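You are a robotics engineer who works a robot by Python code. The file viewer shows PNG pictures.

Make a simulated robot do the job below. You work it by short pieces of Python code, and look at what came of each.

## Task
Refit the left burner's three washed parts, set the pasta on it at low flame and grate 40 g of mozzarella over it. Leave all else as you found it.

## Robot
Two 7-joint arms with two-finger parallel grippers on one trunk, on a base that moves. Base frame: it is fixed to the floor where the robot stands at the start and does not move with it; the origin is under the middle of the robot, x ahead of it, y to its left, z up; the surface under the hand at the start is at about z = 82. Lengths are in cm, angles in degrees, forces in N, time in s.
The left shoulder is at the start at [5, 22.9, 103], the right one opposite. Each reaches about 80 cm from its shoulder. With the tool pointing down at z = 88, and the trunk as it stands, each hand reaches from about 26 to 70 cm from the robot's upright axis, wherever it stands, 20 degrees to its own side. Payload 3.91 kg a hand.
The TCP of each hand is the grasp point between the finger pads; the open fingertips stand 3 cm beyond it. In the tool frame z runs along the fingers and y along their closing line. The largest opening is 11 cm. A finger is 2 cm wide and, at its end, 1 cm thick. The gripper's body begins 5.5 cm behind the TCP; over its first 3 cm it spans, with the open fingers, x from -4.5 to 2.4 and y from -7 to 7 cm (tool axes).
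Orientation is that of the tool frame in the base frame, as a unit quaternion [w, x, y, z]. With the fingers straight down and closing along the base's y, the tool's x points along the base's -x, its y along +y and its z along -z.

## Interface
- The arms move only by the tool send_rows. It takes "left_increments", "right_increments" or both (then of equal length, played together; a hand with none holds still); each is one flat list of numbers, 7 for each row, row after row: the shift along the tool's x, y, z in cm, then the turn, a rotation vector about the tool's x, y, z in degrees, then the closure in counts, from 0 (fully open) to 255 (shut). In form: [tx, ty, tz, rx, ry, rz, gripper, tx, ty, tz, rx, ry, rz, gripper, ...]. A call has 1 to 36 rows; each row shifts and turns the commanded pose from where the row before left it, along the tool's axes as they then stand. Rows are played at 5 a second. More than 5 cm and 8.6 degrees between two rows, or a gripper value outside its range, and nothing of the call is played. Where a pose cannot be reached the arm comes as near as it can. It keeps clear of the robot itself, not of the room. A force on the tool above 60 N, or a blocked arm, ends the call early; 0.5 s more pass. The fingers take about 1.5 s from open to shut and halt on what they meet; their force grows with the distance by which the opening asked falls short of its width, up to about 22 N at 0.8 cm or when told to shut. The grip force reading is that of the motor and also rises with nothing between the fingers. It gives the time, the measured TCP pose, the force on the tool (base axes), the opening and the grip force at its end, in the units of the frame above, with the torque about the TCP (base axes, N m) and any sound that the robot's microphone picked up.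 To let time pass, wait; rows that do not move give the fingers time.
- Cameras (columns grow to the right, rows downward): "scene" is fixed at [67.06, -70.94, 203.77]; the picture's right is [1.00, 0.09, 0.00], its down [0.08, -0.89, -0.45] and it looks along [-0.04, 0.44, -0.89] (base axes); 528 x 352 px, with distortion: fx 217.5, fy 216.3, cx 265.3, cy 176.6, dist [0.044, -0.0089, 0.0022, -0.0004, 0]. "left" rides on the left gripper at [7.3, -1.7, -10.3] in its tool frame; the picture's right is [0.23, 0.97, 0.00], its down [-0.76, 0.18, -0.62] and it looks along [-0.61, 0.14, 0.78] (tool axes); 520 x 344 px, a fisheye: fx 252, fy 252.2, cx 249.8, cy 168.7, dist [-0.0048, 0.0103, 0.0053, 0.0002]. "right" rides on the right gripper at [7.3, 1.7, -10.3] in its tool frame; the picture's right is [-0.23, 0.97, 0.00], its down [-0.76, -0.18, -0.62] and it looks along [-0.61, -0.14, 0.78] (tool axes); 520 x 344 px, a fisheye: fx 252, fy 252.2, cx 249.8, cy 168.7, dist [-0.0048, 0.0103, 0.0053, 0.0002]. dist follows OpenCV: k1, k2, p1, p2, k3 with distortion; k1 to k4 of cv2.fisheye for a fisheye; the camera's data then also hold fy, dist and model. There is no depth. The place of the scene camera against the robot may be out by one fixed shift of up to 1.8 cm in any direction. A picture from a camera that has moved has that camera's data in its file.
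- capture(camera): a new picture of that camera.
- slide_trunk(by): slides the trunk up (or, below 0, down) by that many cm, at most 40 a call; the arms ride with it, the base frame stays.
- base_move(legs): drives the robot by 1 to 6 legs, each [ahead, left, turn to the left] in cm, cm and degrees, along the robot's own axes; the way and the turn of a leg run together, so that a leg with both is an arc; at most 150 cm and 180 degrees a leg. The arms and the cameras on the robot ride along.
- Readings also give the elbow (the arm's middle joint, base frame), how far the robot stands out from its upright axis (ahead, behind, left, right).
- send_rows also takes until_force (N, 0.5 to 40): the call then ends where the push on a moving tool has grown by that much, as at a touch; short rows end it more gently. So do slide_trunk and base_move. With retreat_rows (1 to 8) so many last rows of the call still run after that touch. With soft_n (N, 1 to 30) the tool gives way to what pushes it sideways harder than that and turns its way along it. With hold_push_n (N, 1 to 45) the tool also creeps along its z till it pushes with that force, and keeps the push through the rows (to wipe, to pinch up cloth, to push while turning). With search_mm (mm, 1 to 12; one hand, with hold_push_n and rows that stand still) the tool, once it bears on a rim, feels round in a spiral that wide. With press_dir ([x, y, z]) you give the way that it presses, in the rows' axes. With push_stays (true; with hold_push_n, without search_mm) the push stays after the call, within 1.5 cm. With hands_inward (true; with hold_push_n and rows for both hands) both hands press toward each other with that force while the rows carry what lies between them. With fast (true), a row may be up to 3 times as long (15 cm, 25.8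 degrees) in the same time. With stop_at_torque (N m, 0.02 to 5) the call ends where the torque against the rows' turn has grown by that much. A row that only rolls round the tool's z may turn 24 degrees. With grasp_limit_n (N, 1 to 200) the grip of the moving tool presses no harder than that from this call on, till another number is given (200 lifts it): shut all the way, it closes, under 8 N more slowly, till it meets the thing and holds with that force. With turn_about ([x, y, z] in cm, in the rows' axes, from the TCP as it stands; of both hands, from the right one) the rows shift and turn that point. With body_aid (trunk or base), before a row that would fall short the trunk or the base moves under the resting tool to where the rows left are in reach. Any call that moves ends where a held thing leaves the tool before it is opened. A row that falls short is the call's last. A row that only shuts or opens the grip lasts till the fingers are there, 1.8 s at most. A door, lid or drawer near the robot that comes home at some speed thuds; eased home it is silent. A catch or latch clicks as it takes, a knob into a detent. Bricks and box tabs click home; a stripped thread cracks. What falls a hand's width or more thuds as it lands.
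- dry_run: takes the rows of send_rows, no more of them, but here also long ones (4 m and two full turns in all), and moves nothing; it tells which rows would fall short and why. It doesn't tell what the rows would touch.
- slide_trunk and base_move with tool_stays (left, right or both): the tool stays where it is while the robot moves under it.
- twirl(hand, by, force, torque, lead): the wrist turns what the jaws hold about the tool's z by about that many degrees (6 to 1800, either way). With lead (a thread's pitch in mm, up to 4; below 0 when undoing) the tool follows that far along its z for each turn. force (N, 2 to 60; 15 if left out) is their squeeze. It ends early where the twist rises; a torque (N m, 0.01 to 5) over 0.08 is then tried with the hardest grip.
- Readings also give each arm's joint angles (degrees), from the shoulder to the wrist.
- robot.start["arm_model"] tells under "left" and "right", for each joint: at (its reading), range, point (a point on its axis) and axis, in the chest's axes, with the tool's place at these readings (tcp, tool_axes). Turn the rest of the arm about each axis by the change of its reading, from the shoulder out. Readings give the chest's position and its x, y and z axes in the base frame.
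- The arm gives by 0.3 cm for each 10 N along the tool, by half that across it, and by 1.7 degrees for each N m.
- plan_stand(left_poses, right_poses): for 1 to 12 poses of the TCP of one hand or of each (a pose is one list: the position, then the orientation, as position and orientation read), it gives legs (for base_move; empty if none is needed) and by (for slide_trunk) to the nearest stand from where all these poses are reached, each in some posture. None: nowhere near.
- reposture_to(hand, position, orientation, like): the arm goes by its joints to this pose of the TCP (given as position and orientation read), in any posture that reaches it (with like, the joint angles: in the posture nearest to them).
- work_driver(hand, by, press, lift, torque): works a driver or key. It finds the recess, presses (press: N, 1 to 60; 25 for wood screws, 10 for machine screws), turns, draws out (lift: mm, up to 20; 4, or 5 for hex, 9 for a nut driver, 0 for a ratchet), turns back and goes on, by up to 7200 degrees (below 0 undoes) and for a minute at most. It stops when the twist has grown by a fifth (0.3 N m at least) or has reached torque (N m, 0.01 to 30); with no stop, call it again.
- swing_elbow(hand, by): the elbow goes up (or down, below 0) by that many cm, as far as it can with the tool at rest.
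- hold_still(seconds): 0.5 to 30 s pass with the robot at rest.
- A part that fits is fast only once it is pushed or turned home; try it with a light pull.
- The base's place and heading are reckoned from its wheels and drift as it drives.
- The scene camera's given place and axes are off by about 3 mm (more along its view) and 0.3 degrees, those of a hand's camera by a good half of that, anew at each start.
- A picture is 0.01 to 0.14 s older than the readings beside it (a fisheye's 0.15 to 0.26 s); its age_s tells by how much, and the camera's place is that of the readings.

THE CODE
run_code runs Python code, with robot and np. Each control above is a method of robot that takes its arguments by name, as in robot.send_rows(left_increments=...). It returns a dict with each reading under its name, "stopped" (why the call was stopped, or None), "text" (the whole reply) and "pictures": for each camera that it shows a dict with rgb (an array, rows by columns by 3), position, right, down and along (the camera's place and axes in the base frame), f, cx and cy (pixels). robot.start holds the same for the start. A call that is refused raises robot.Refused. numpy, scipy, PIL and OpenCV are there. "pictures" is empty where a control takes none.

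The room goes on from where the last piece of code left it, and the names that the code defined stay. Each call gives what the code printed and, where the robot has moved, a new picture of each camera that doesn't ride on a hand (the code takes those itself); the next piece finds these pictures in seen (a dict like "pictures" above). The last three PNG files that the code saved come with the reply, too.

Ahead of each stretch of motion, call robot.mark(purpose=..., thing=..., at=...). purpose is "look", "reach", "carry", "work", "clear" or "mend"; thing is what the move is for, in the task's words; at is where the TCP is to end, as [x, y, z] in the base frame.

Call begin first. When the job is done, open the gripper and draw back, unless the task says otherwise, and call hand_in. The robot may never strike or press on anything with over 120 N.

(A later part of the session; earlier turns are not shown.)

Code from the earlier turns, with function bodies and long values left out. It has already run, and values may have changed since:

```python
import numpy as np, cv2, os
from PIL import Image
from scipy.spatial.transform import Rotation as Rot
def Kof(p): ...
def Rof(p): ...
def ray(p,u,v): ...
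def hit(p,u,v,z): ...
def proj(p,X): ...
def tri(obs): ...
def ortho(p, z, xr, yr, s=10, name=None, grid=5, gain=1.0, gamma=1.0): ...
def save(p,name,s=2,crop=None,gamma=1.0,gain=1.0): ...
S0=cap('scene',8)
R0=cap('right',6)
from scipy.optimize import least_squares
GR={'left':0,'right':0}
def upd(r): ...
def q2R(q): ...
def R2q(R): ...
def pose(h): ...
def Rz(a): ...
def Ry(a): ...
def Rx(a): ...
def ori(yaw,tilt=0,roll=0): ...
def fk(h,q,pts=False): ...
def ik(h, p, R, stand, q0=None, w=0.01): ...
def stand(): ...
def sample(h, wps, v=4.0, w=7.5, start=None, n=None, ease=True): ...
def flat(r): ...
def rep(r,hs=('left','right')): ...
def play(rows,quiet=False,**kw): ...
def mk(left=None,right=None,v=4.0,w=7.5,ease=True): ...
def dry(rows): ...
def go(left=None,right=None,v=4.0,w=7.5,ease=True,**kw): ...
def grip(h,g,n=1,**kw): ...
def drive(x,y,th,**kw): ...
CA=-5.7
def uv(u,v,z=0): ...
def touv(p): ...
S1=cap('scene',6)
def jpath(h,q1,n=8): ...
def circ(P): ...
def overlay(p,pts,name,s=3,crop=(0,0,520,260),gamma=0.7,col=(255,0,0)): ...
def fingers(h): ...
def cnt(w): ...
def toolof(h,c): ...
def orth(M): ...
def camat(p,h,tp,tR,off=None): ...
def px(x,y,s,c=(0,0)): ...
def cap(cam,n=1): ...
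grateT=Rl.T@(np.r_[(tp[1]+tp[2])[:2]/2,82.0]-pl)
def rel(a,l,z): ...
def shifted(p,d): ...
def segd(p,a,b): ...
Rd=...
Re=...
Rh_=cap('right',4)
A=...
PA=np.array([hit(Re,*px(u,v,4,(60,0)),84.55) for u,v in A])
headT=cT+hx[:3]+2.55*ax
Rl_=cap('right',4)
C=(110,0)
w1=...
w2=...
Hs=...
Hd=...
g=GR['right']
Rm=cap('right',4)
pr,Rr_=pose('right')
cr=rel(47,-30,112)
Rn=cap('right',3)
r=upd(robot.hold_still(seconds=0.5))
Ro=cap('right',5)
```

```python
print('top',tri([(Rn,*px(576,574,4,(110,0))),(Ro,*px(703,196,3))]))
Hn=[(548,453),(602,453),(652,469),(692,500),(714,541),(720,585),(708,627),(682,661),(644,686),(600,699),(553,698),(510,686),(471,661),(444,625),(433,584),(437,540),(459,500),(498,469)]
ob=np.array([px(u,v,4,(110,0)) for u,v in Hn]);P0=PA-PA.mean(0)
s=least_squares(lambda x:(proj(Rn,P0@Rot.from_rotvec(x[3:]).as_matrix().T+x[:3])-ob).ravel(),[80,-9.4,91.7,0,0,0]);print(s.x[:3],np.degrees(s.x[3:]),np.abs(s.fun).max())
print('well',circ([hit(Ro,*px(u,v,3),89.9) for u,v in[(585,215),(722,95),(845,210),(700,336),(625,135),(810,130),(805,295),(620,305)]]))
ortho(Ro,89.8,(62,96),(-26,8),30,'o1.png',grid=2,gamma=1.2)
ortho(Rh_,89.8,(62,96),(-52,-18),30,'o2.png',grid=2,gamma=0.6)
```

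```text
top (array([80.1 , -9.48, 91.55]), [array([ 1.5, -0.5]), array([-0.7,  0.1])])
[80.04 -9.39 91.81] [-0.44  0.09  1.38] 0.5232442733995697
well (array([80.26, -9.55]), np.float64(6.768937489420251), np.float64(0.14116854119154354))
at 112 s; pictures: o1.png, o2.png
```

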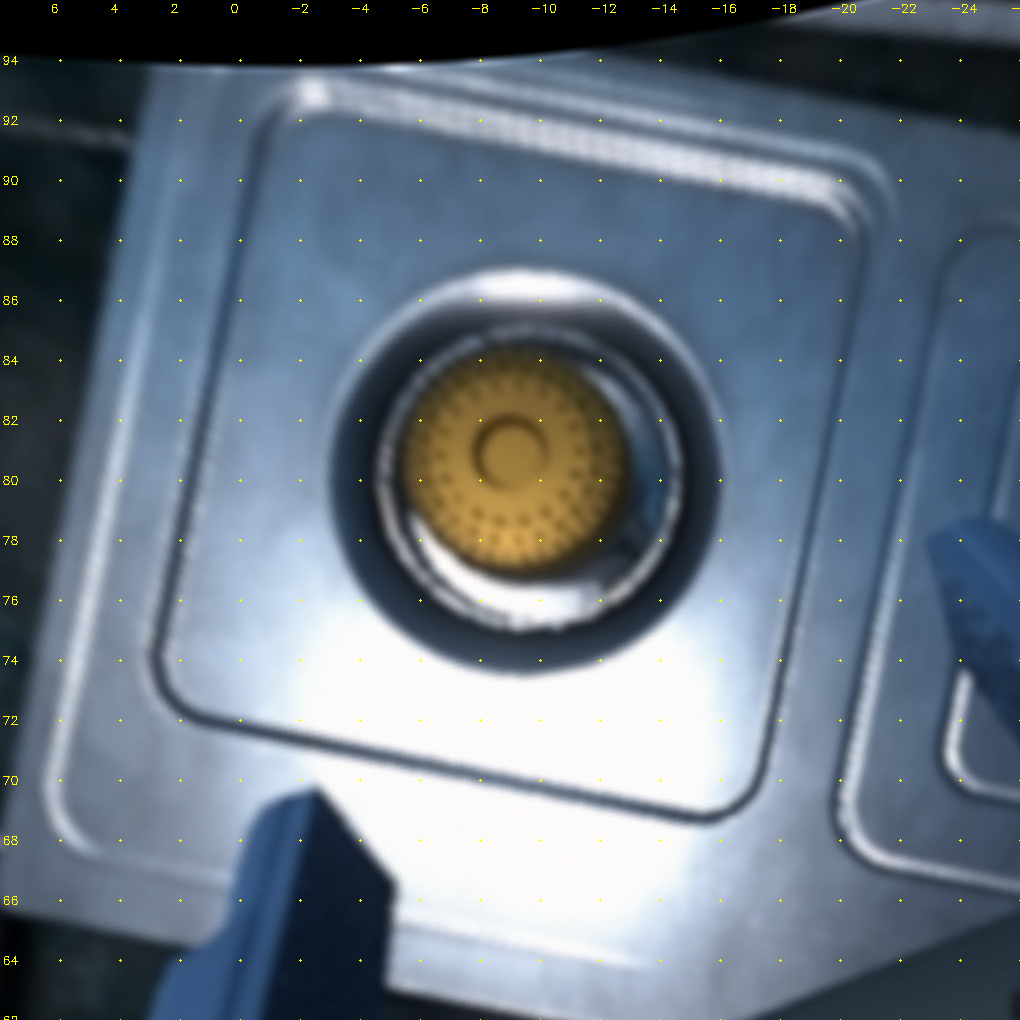

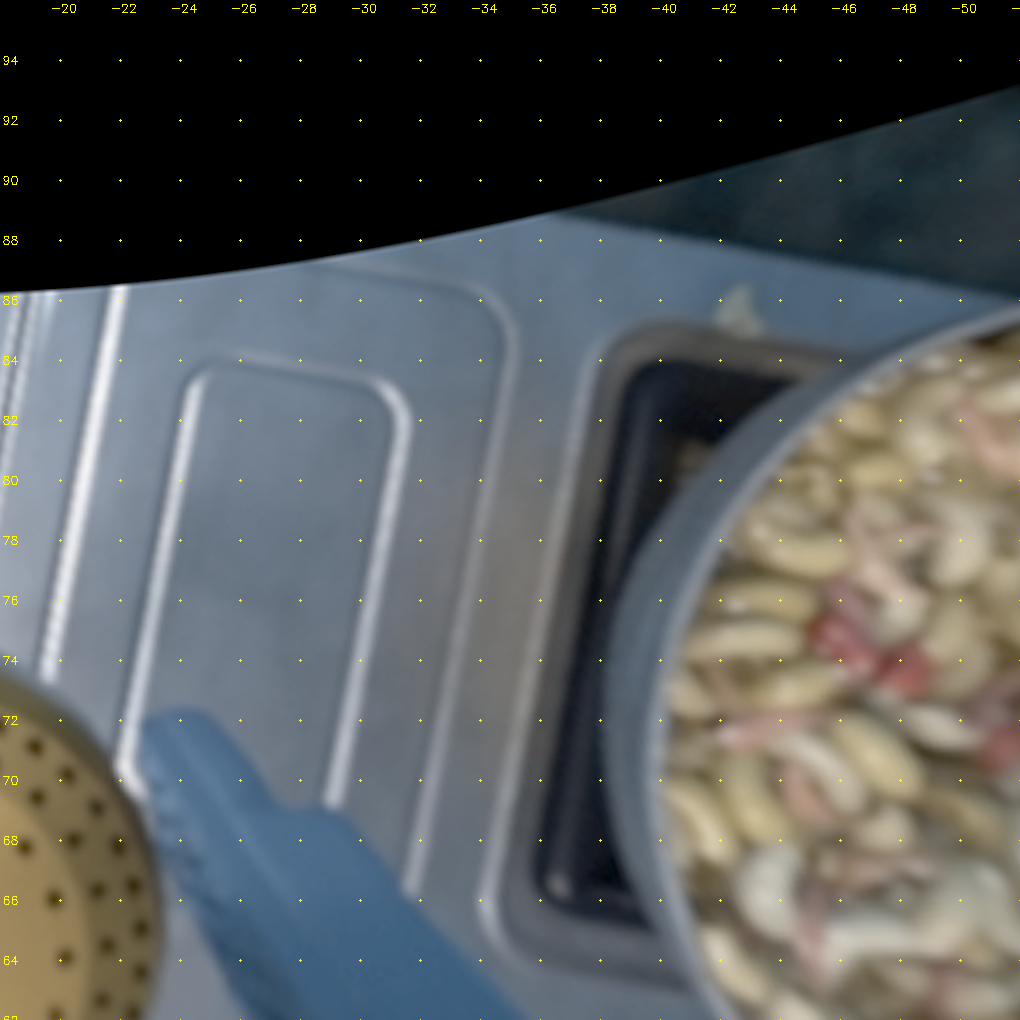

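```python
b=uv(12.8,-1.5)
robot.mark(purpose='carry',thing="burner's pan support",at=[76.2,-3.7,93.6])
r=drive(b[0],b[1],CA-3)
r=upd(robot.hold_still(seconds=0.5))
Lp=cap('left',5);Rp_=cap('right',5);save(Lp,'l.png',4,(60,0,460,230),gamma=0.6);save(Rp_,'r.png',3,(0,0,520,260),gamma=0.7)
```

```text
t 114.3 stopped None base [12.7, -2.69, -9.0] chest z 117.91
left [ 74.92  12.64 119.28] z [ 0.25 -0.34 -0.91] y [-0.81 -0.58 -0.  ] F [0.7, -0.3, -3.1] T [0.2, 0.13, -0.01] w 0.38 22.2 
   q [102.5, 41.8, -75.1, 69.8, -82.4, 90.8, -14.6] el [47.67, 34.3, 124.04]
right [ 54.69 -39.45 111.85] z [ 0.67 -0.04 -0.75] y [-0.05 -1.    0.  ] F [0.2, 0.0, -0.3] T [-0.01, 0.01, 0.02] w 8.78 0.0 
   q [105.7, 75.8, -90.7, 125.3, -108.4, 69.8, 47.5] el [18.61, -56.92, 120.52]
stops so far: 1
[63.9, 29.5, 48.8, 58.7]
at 115 s; pictures: scene, l.png, r.png
```

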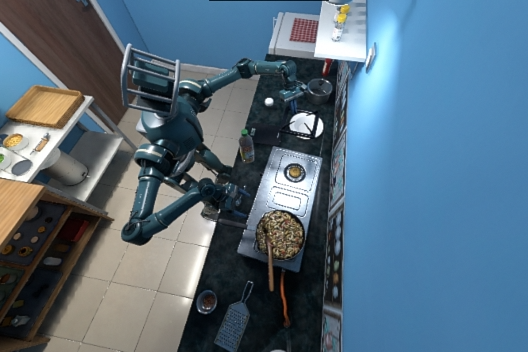

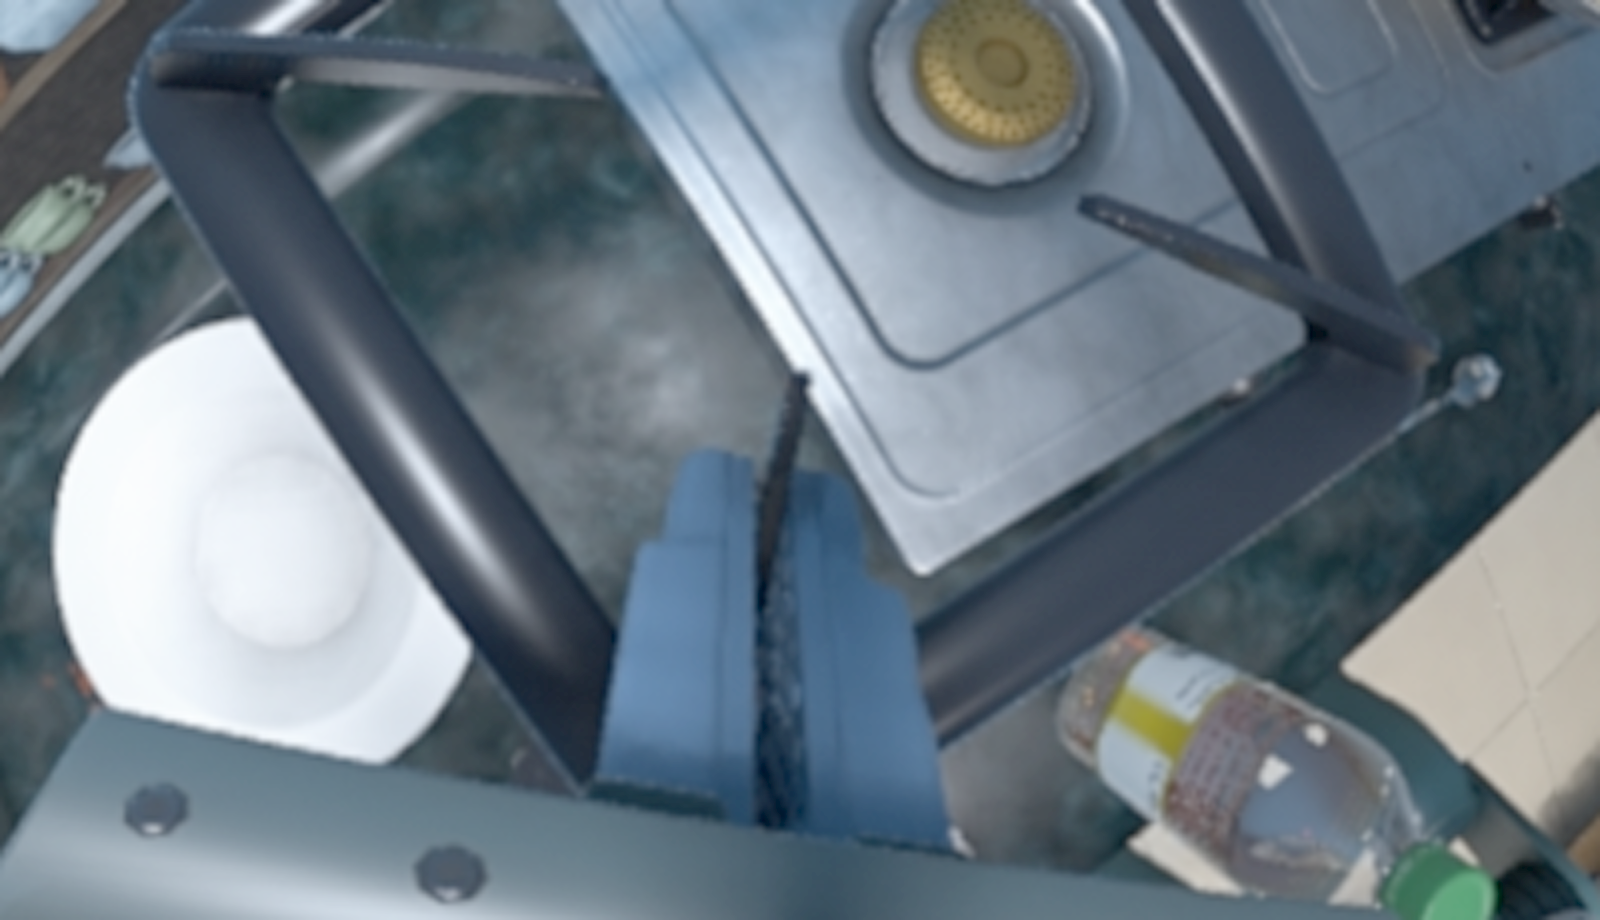

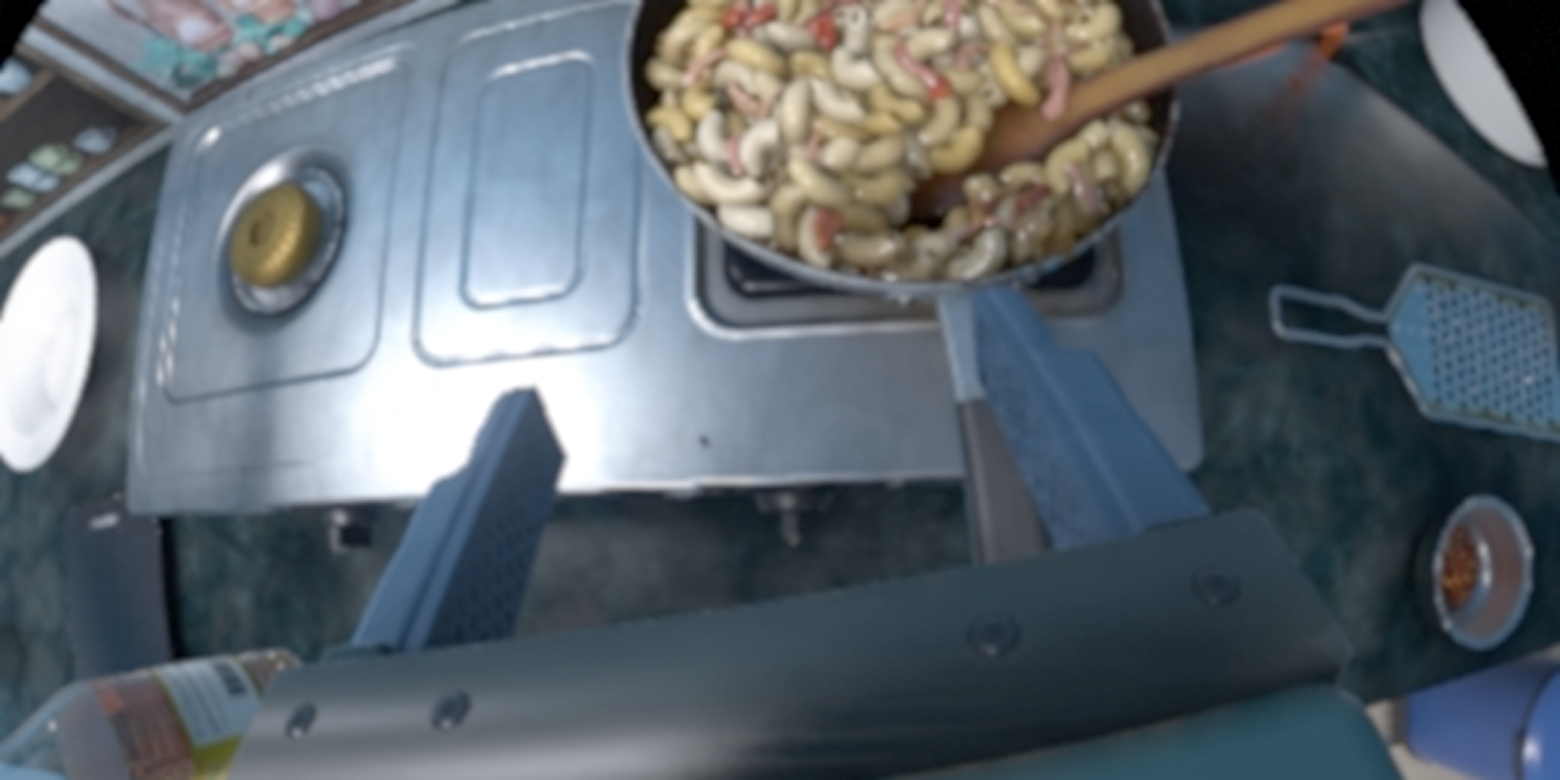

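```python
C=(60,0)
h1=hit(Lp,*px(1000,62,4,C),91.7);print(h1,circ([hit(Lp,*px(u,v,4,C),89.9) for u,v in[(840,50),(870,155),(990,222),(1090,180),(1133,80)]]),tri([(Lp,*px(1000,62,4,C)),(Rp_,*px(258,238,3))]))
for a,b in[((670,10),(885,335)),((960,355),(1225,210)),((560,0),(915,570)),((935,572),(1200,412))]:
    A_=hit(Lp,*px(*a,4,C),89.9);B_=hit(Lp,*px(*b,4,C),89.9);print(np.degrees(np.arctan2(*(B_-A_)[[1,0]]))%90-90)
BC=np.r_[h1[:2],89.9]
Rgp=ori(-56.6,25);pg=np.r_[BC[:2],91.6]-Rgp@grateT;print(pg)
rows=mk(left=[(pg+[-0.3,2.5,9],Rgp),(pg,Rgp)],v=3.2)
r=dry(rows)
if 'fall short' not in r['text']:
    r=play(rows);r=upd(robot.hold_still(seconds=0.5))
    Lq=cap('left',4);save(Lq,'l.png',4,(60,0,460,230),gamma=0.7);Rq_=cap('right',3);save(Rq_,'r.png',8,(30,0,190,180),gamma=0.7)
```

```text
[80.09 -9.29 91.7 ] (array([80.05, -9.44]), np.float64(6.79250316455321), np.float64(0.36084525652874255)) (array([79.92, -9.4 , 91.25]), [array([0.2, 1.2]), array([ 0.1, -1.1])])
-10.348232097075083
-11.39521777851617
-11.309316731457187
-11.74997509584584
[76.26 -3.46 95.51]
12 rows: every row is in reach
t 118.2 stopped None base [12.7, -2.69, -9.1] chest z 117.92
left [76.41 -3.42 95.47] z [ 0.23 -0.35 -0.91] y [-0.84 -0.55 -0.  ] F [0.0, -0.4, -3.0] T [0.12, 0.11, 0.03] w 0.38 21.7 
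   q [80.8, 23.9, -83.6, 66.2, -96.2, 64.2, -6.6] el [51.72, 25.4, 113.67]
left joints allow a turn about the tool's z of: [160.0, -180.0]
stops so far: 1
at 119 s; pictures: scene, l.png, r.png
```

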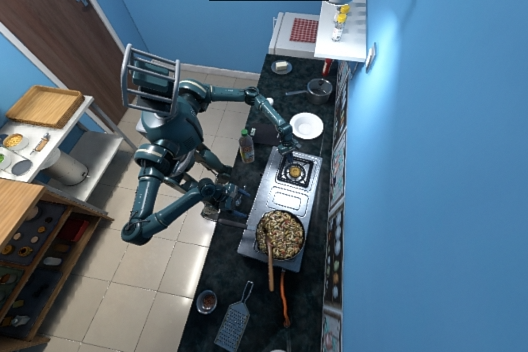

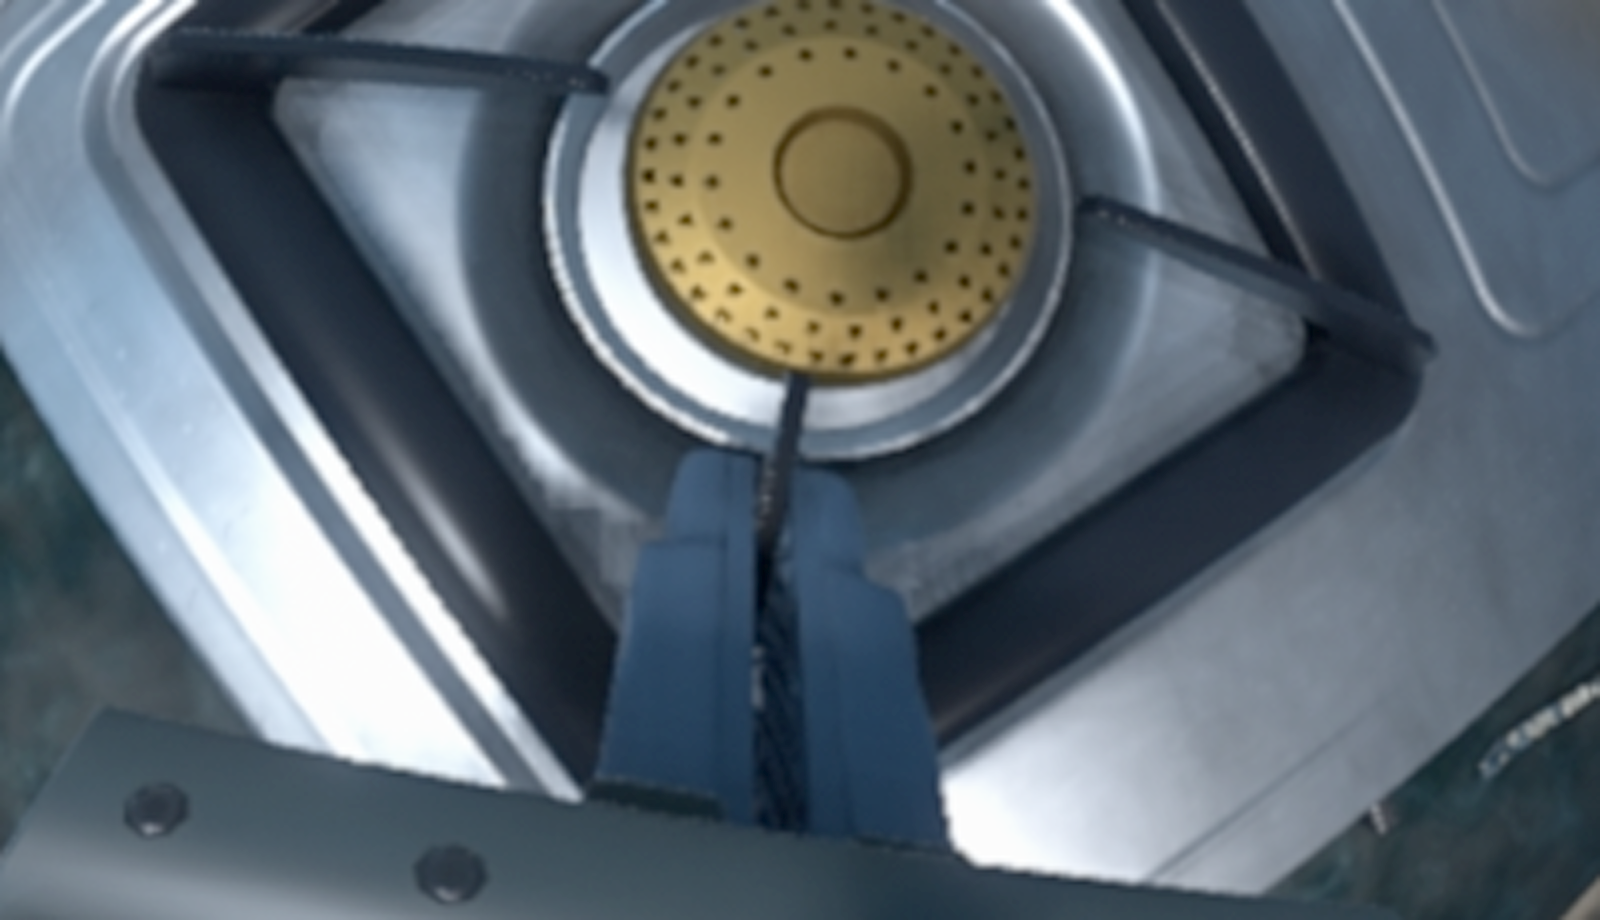

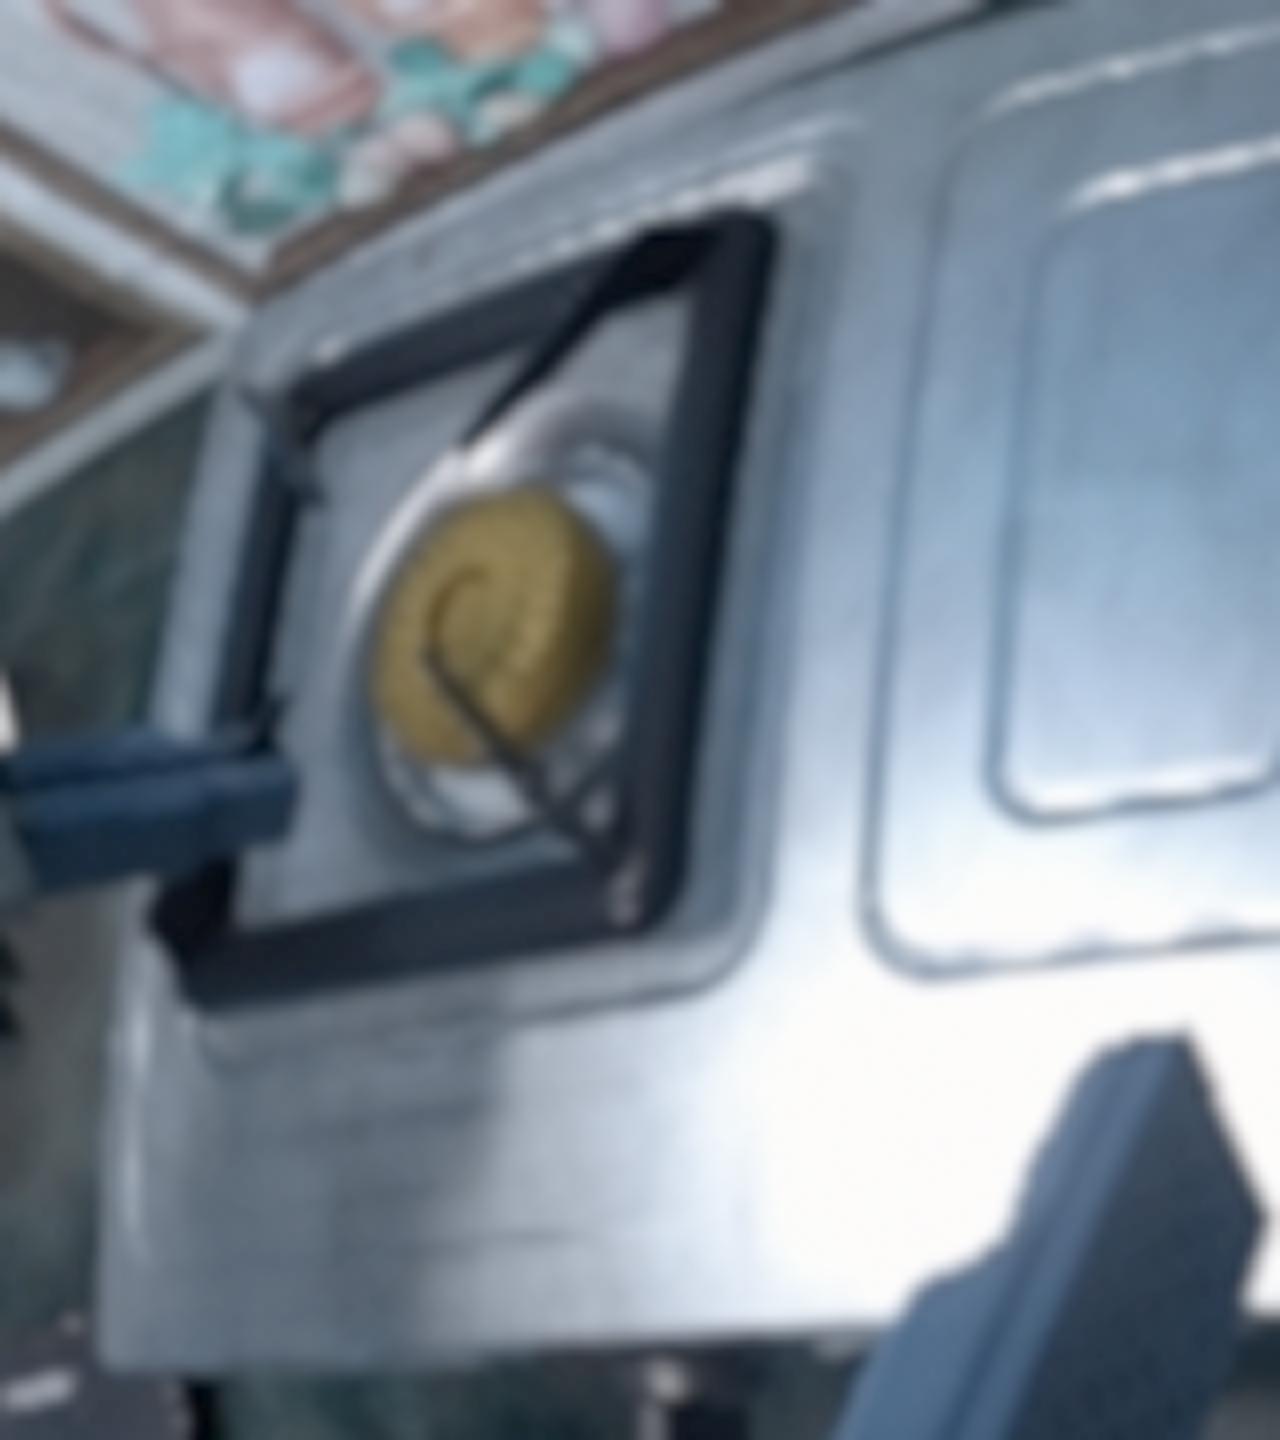

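```python
C=(60,0);pl,Rl=pose('left');gc=pl+Rl@grateT
h1=hit(Lq,*px(843,173,4,C),91.7);print(h1,gc,tri([(Lq,*px(843,173,4,C)),(Rp_,*px(258,238,3))]))
print(circ([hit(Lq,*px(u,v,4,C),89.1) for u,v in[(543,200),(620,385),(820,465),(1000,375),(1075,210),(1010,50)]]))
d=np.r_[(h1-gc)[:2],0]
r=go(left=[(pl+d+[0,0,-0.7],None),(pl+d+[0,0,-2.6],None)],v=0.45,until_force=4)
r=upd(robot.hold_still(seconds=0.5));rep(r,['left'])
Lr=cap('left',4);save(Lr,'l.png',4,(60,0,460,230),gamma=0.7);Rr2=cap('right',3);save(Rr2,'r.png',8,(30,0,190,180),gamma=0.7)
pl,Rl=pose('left');print(pl+Rl@grateT)
```

```text
[80.02 -9.46 91.7 ] [80.21 -9.25 91.6 ] (array([79.87, -9.46, 91.29]), [array([0.7, 3. ]), array([ 0.2, -1.1])])
(array([80.26, -9.59]), np.float64(5.136556822350221), np.float64(0.17218341320856734))
t 120.7 stopped stopped in row 7 (left hand): the force on the tool changed by as much as was asked; the commanded pose now lies on the row's line, as far along as the tool got base [12.7, -2.69, -9.1] chest z 117.91
left [76.08 -3.66 93.99] z [ 0.24 -0.35 -0.91] y [-0.84 -0.55 -0.  ] F [0.1, 0.3, -1.4] T [0.05, 0.0, 0.02] w 0.38 22.5 
   q [79.3, 23.8, -84.1, 66.4, -97.2, 62.4, -6.2] el [51.19, 25.13, 112.8]
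left joints allow a turn about the tool's z of: [160.0, -180.0]
stops so far: 1
stopped in row 7 (left hand): the force on the tool changed by as much as was asked; the commanded pose now lies on the row's line, as far along as the tool got
t 121.2 stopped None base [12.7, -2.69, -9.1] chest z 117.91
left [76.07 -3.62 94.06] z [ 0.23 -0.35 -0.91] y [-0.84 -0.55 -0.  ] F [-0.5, -0.5, -2.6] T [0.06, 0.05, -0.02] w 0.38 22.5 
   q [79.3, 24.0, -84.1, 66.5, -97.1, 62.5, -6.3] el [51.47, 25.11, 112.51]
stops so far: 1
[79.87 -9.47 90.14]
at 121 s; pictures: scene, l.png, r.png
```

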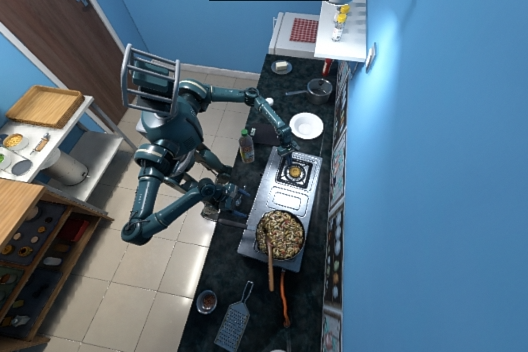

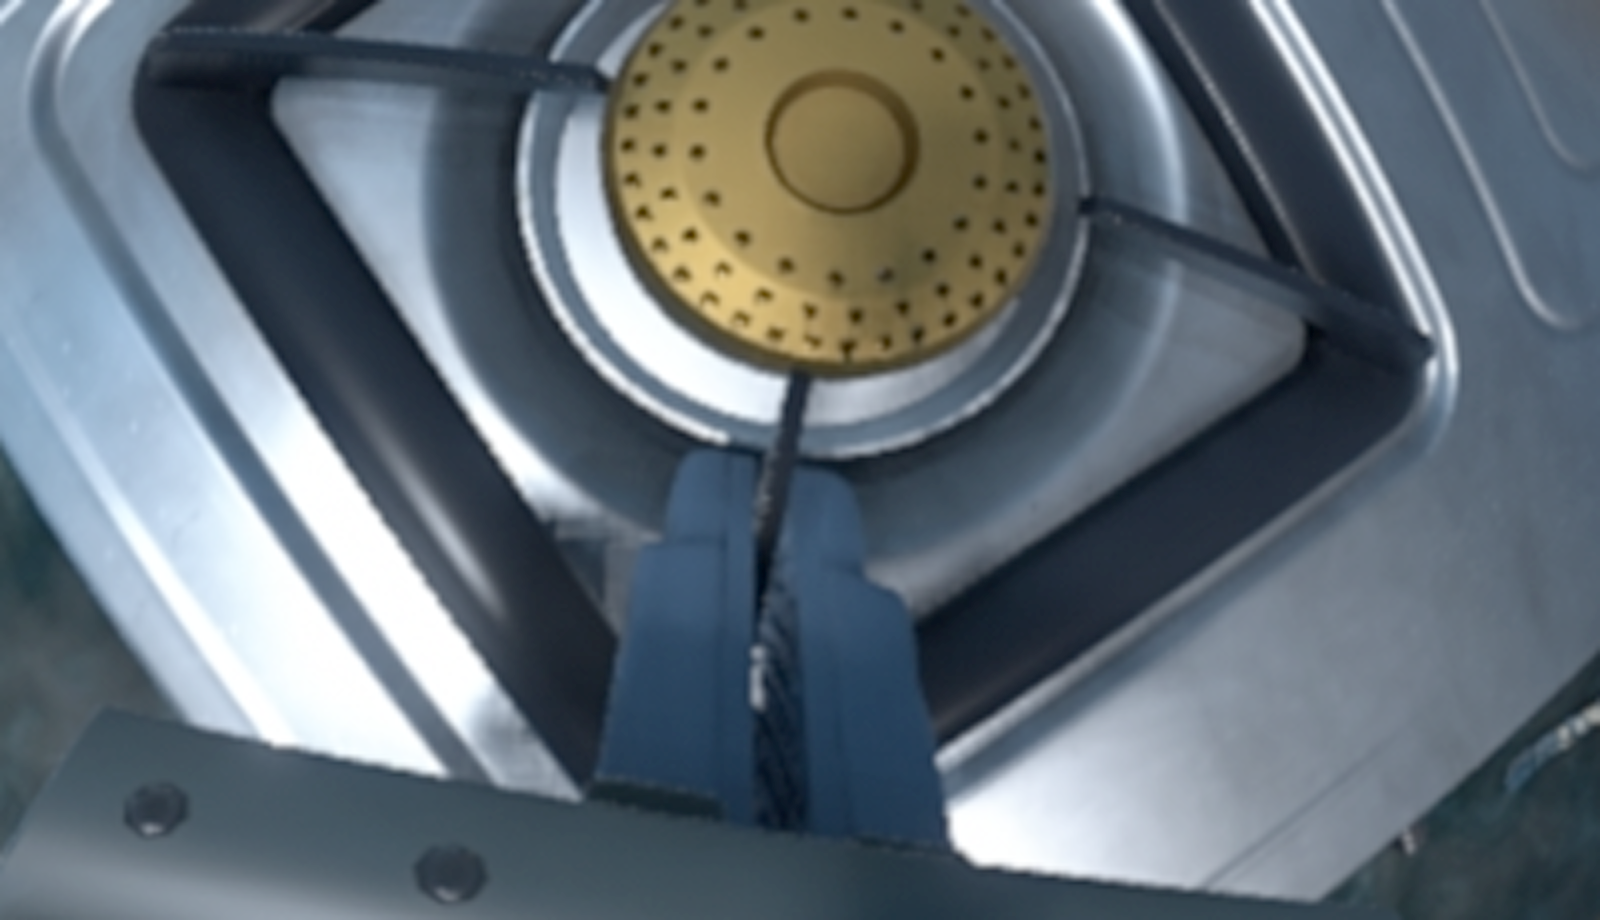

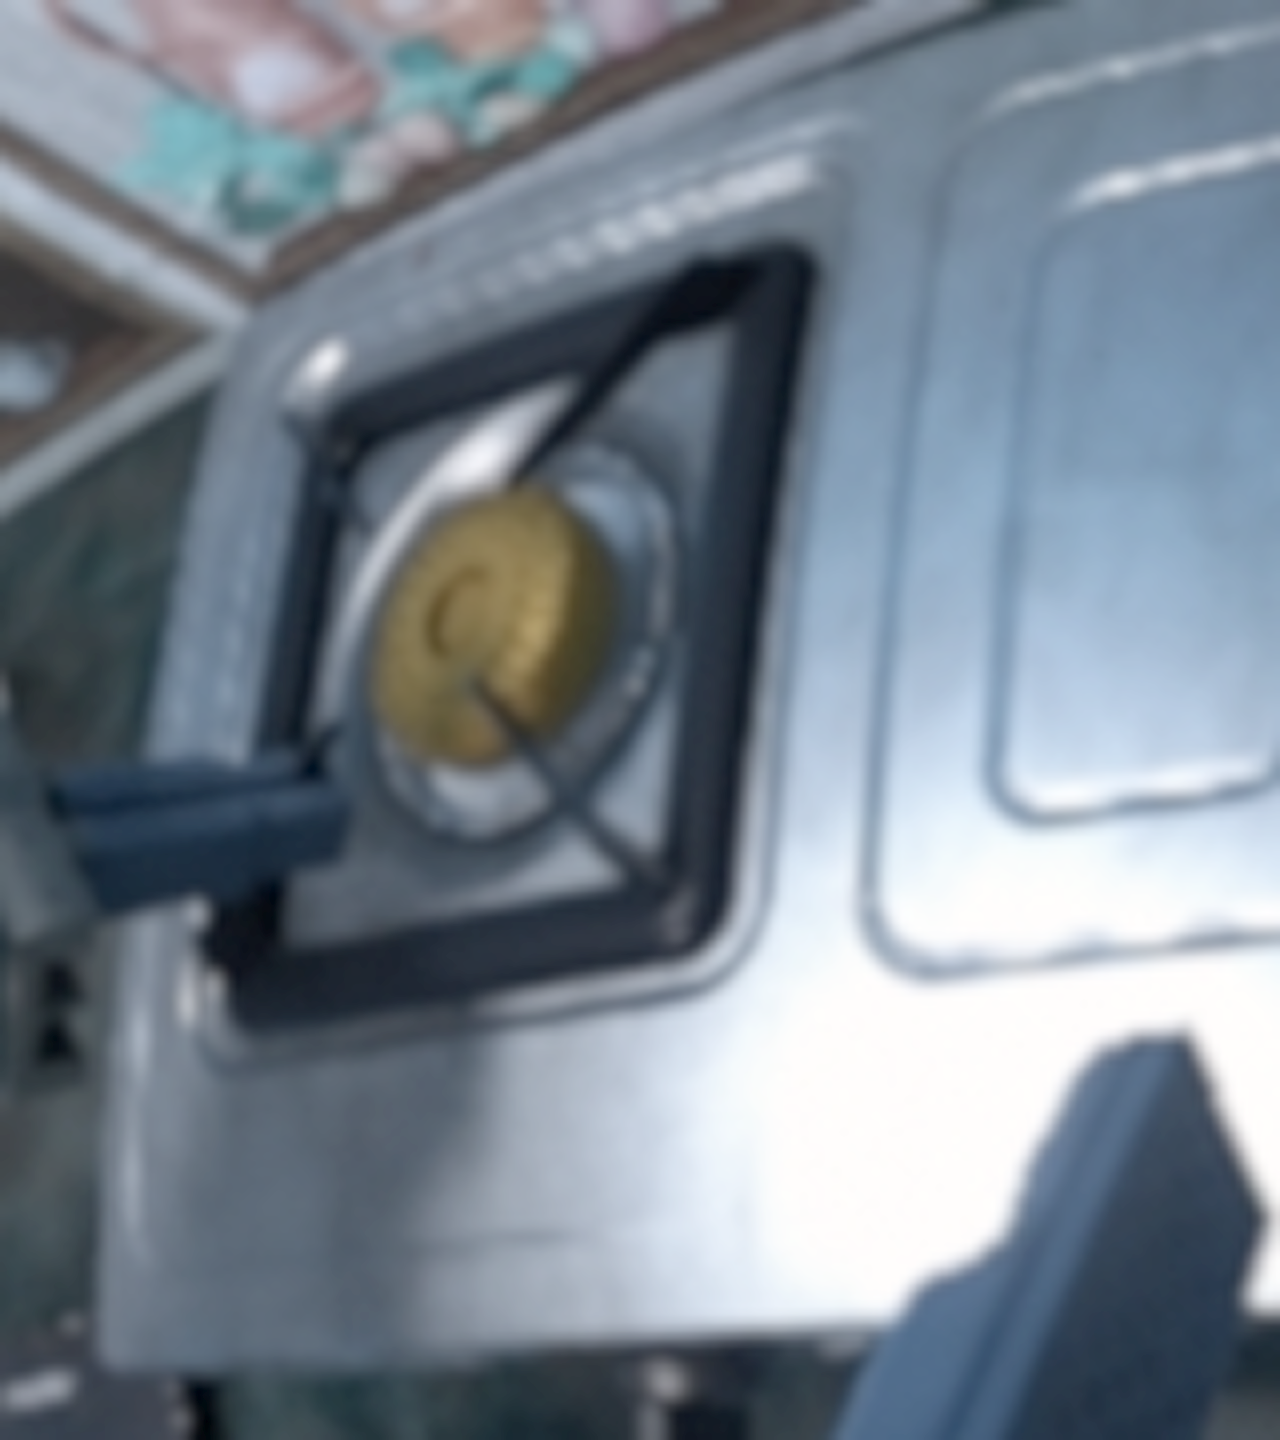

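```python
pl,Rl=pose('left');cl=np.array([66,11,108.])
robot.mark(purpose='clear',thing="burner's pan support",at=flat(cl))
r=grip('left',cnt(2.4),quiet=True)
r=go(left=[(pl+[-0.3,0.4,4],None),(cl,ori(-52,45),cnt(6))],v=3.5)
r=upd(robot.hold_still(seconds=0.5))
Ls=cap('left',4);save(Ls,'l.png',3,(0,0,520,260),gamma=0.7);Rs_=cap('right',5);save(Rs_,'r.png',8,(30,0,190,200),gamma=0.6);save(Rs_,'r2.png',14,(220,145,310,200),gamma=0.5)
```

```text
t 124.9 stopped None base [12.7, -2.69, -9.1] chest z 117.92
left [ 65.86  10.98 108.22] z [ 0.44 -0.56 -0.71] y [-0.79 -0.61 -0.  ] F [-0.3, 0.0, -0.1] T [-0.01, 0.0, -0.03] w 5.99 0.1 
   q [80.0, 67.8, -71.5, 114.3, -92.1, 55.0, 3.1] el [38.82, 44.81, 116.51]
left joints allow a turn about the tool's z of: [170.0, -170.0]
stops so far: 1
at 125 s; pictures: scene, l.png, r.png, r2.png
```

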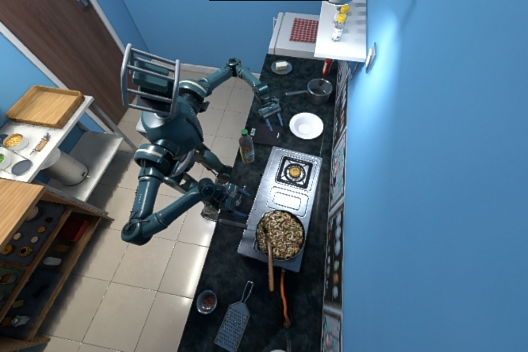

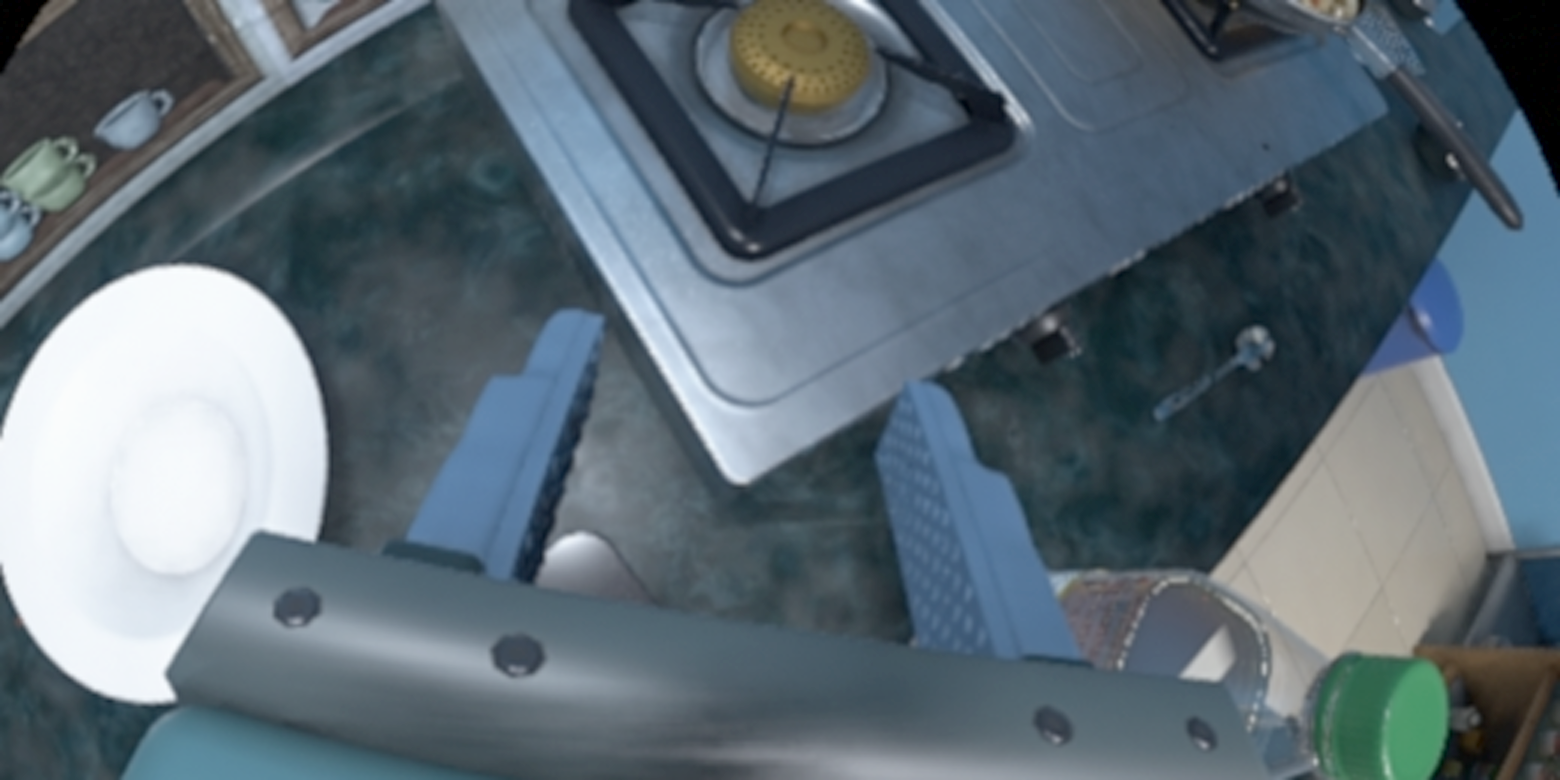

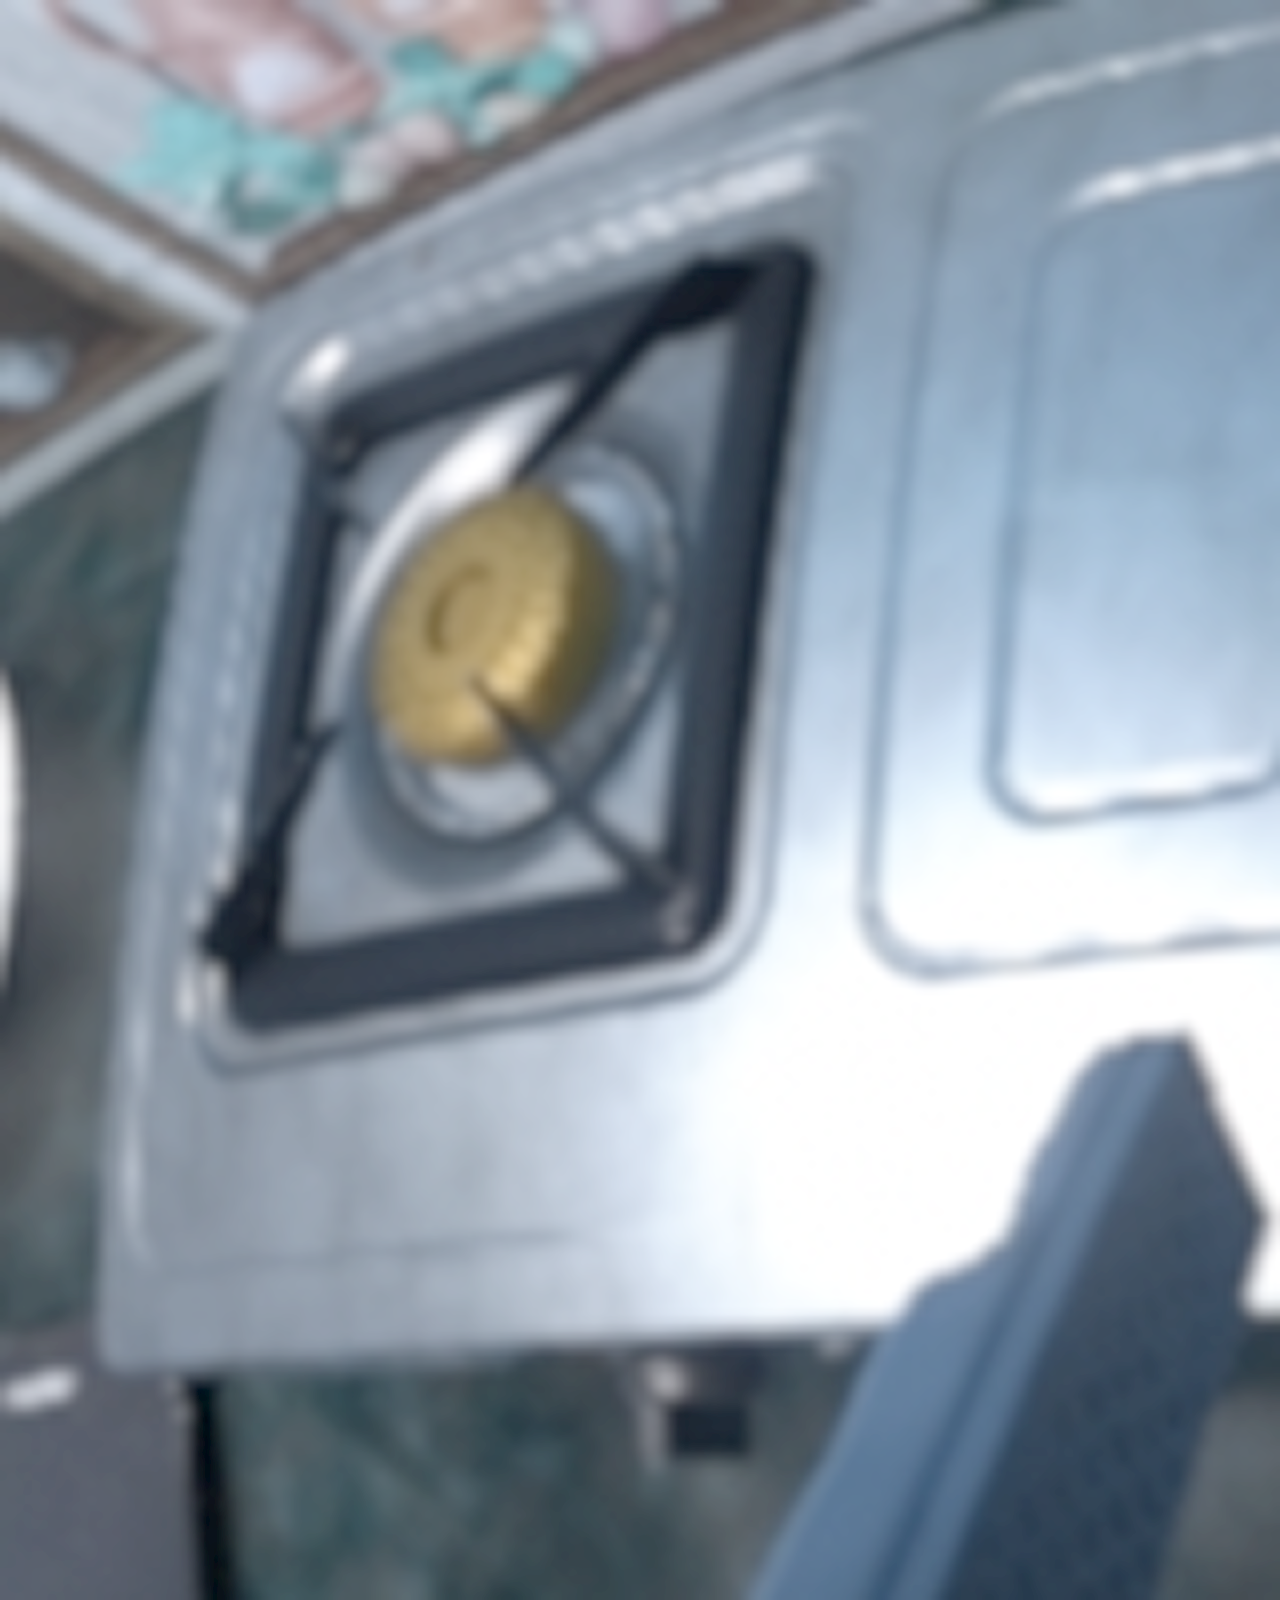

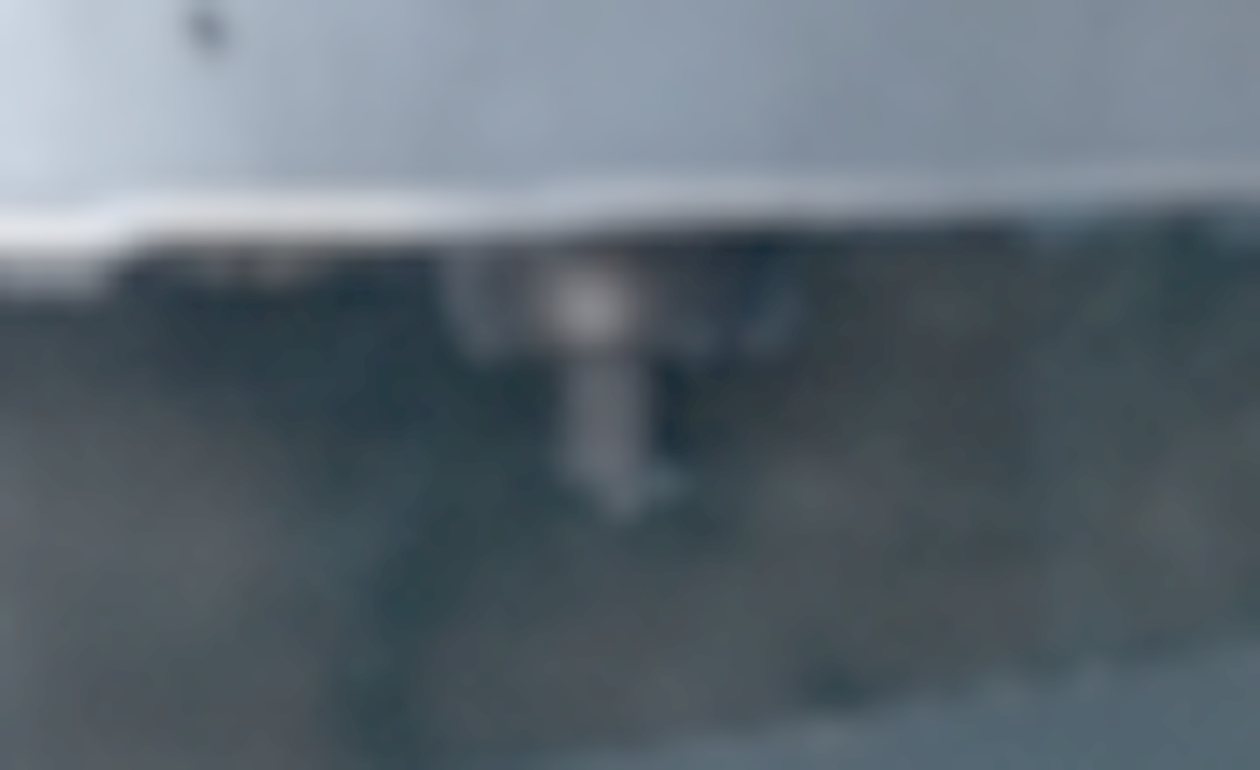

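```python
Ls=cap('left',8)
save(Ls,'l.png',20,(325,92,385,132),gamma=0.5)
fe=[hit(Ls,*px(u,v,3),89.9) for u,v in[(752,484),(880,408),(1000,337),(1200,220),(1385,116)]];print(np.array(fe),np.degrees(np.arctan2(fe[0][0]-fe[-1][0],fe[0][1]-fe[-1][1])))
print('blade top',tri([(Ls,*px(1075,348,3)),(Rs_,*px(660,1455,8,(30,0)))]))
print('blade bottom',tri([(Ls,*px(1043,363,3)),(Rs_,*px(748,1452,8,(30,0)))]))
print('cap',tri([(Ls,*px(1415,725,3)),(shifted(S0,[1,0.3,0]),734/3,396/3)]))
print('handle end',tri([(Ls,*px(1518,225,3)),(shifted(S1,[1,0.3,0]),*px(790,800,8,(120,120)))]))
print('spoon',hit(Ls,*px(1255,345,3),82.3),hit(Ls,*px(1158,415,3),82.3))
# stove front seen square-on from the first picture
def planeview(p,o,ex,ey,xr,yr,s,name=None,gamma=0.6):
    xs=np.arange(xr[0],xr[1],1/s);ys=np.arange(yr[1],yr[0],-1/s);XX,YY=np.meshgrid(xs,ys)
    P=o+XX.reshape(-1,1)*ex+YY.reshape(-1,1)*ey;u=proj(p,P).astype(np.float32)
    im=cv2.remap(p['rgb'],u[:,0].reshape(XX.shape),u[:,1].reshape(XX.shape),cv2.INTER_CUBIC);im=(255*(im/255.)**gamma).astype(np.uint8).copy()
    for x in np.arange(np.ceil(xr[0]),xr[1],1):
        for y in np.arange(np.ceil(yr[0]),yr[1],1): cv2.circle(im,(int((x-xr[0])*s),int((yr[1]-y)*s)),2 if x==0 and y==0 else 1,(255,0,0) if x==0 and y==0 else (255,255,0),-1)
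    if name: Image.fromarray(im).save(name)
    return im
SY=-11.5;sn=Rz(SY)@[1,0,0];sl=Rz(SY)@[0,1,0]
planeview(R0,np.array([56.3,-37.9,85.8]),-sl,np.array([0,0,1.]),(-14,8),(-5,5),50,'o1.png')
```

```text
[[ 65.44   7.25  89.9 ]
 [ 64.12   0.7   89.9 ]
 [ 62.66  -6.51  89.9 ]
 [ 59.17 -23.86  89.9 ]
 [ 52.38 -56.38  89.9 ]] 11.604150364196574
blade top (array([ 59.36, -11.08,  87.99]), [array([-0.4, -0.6]), array([-0. ,  0.7])])
blade bottom (array([ 59.43, -11.12,  84.62]), [array([-0.3, -0.5]), array([-0. ,  0.6])])
cap (array([ 50.21,   2.57, 109.34]), [array([-1.6, -3.5]), array([-0.4, -0.4])])
handle end (array([ 43.01, -44.26,  99.89]), [array([0.2, 0.3]), array([0.2, 0.1])])
spoon [ 48.08 -29.5   82.3 ] [ 50.96 -17.41  82.3 ]
at 125 s; pictures: l.png, o1.png
```

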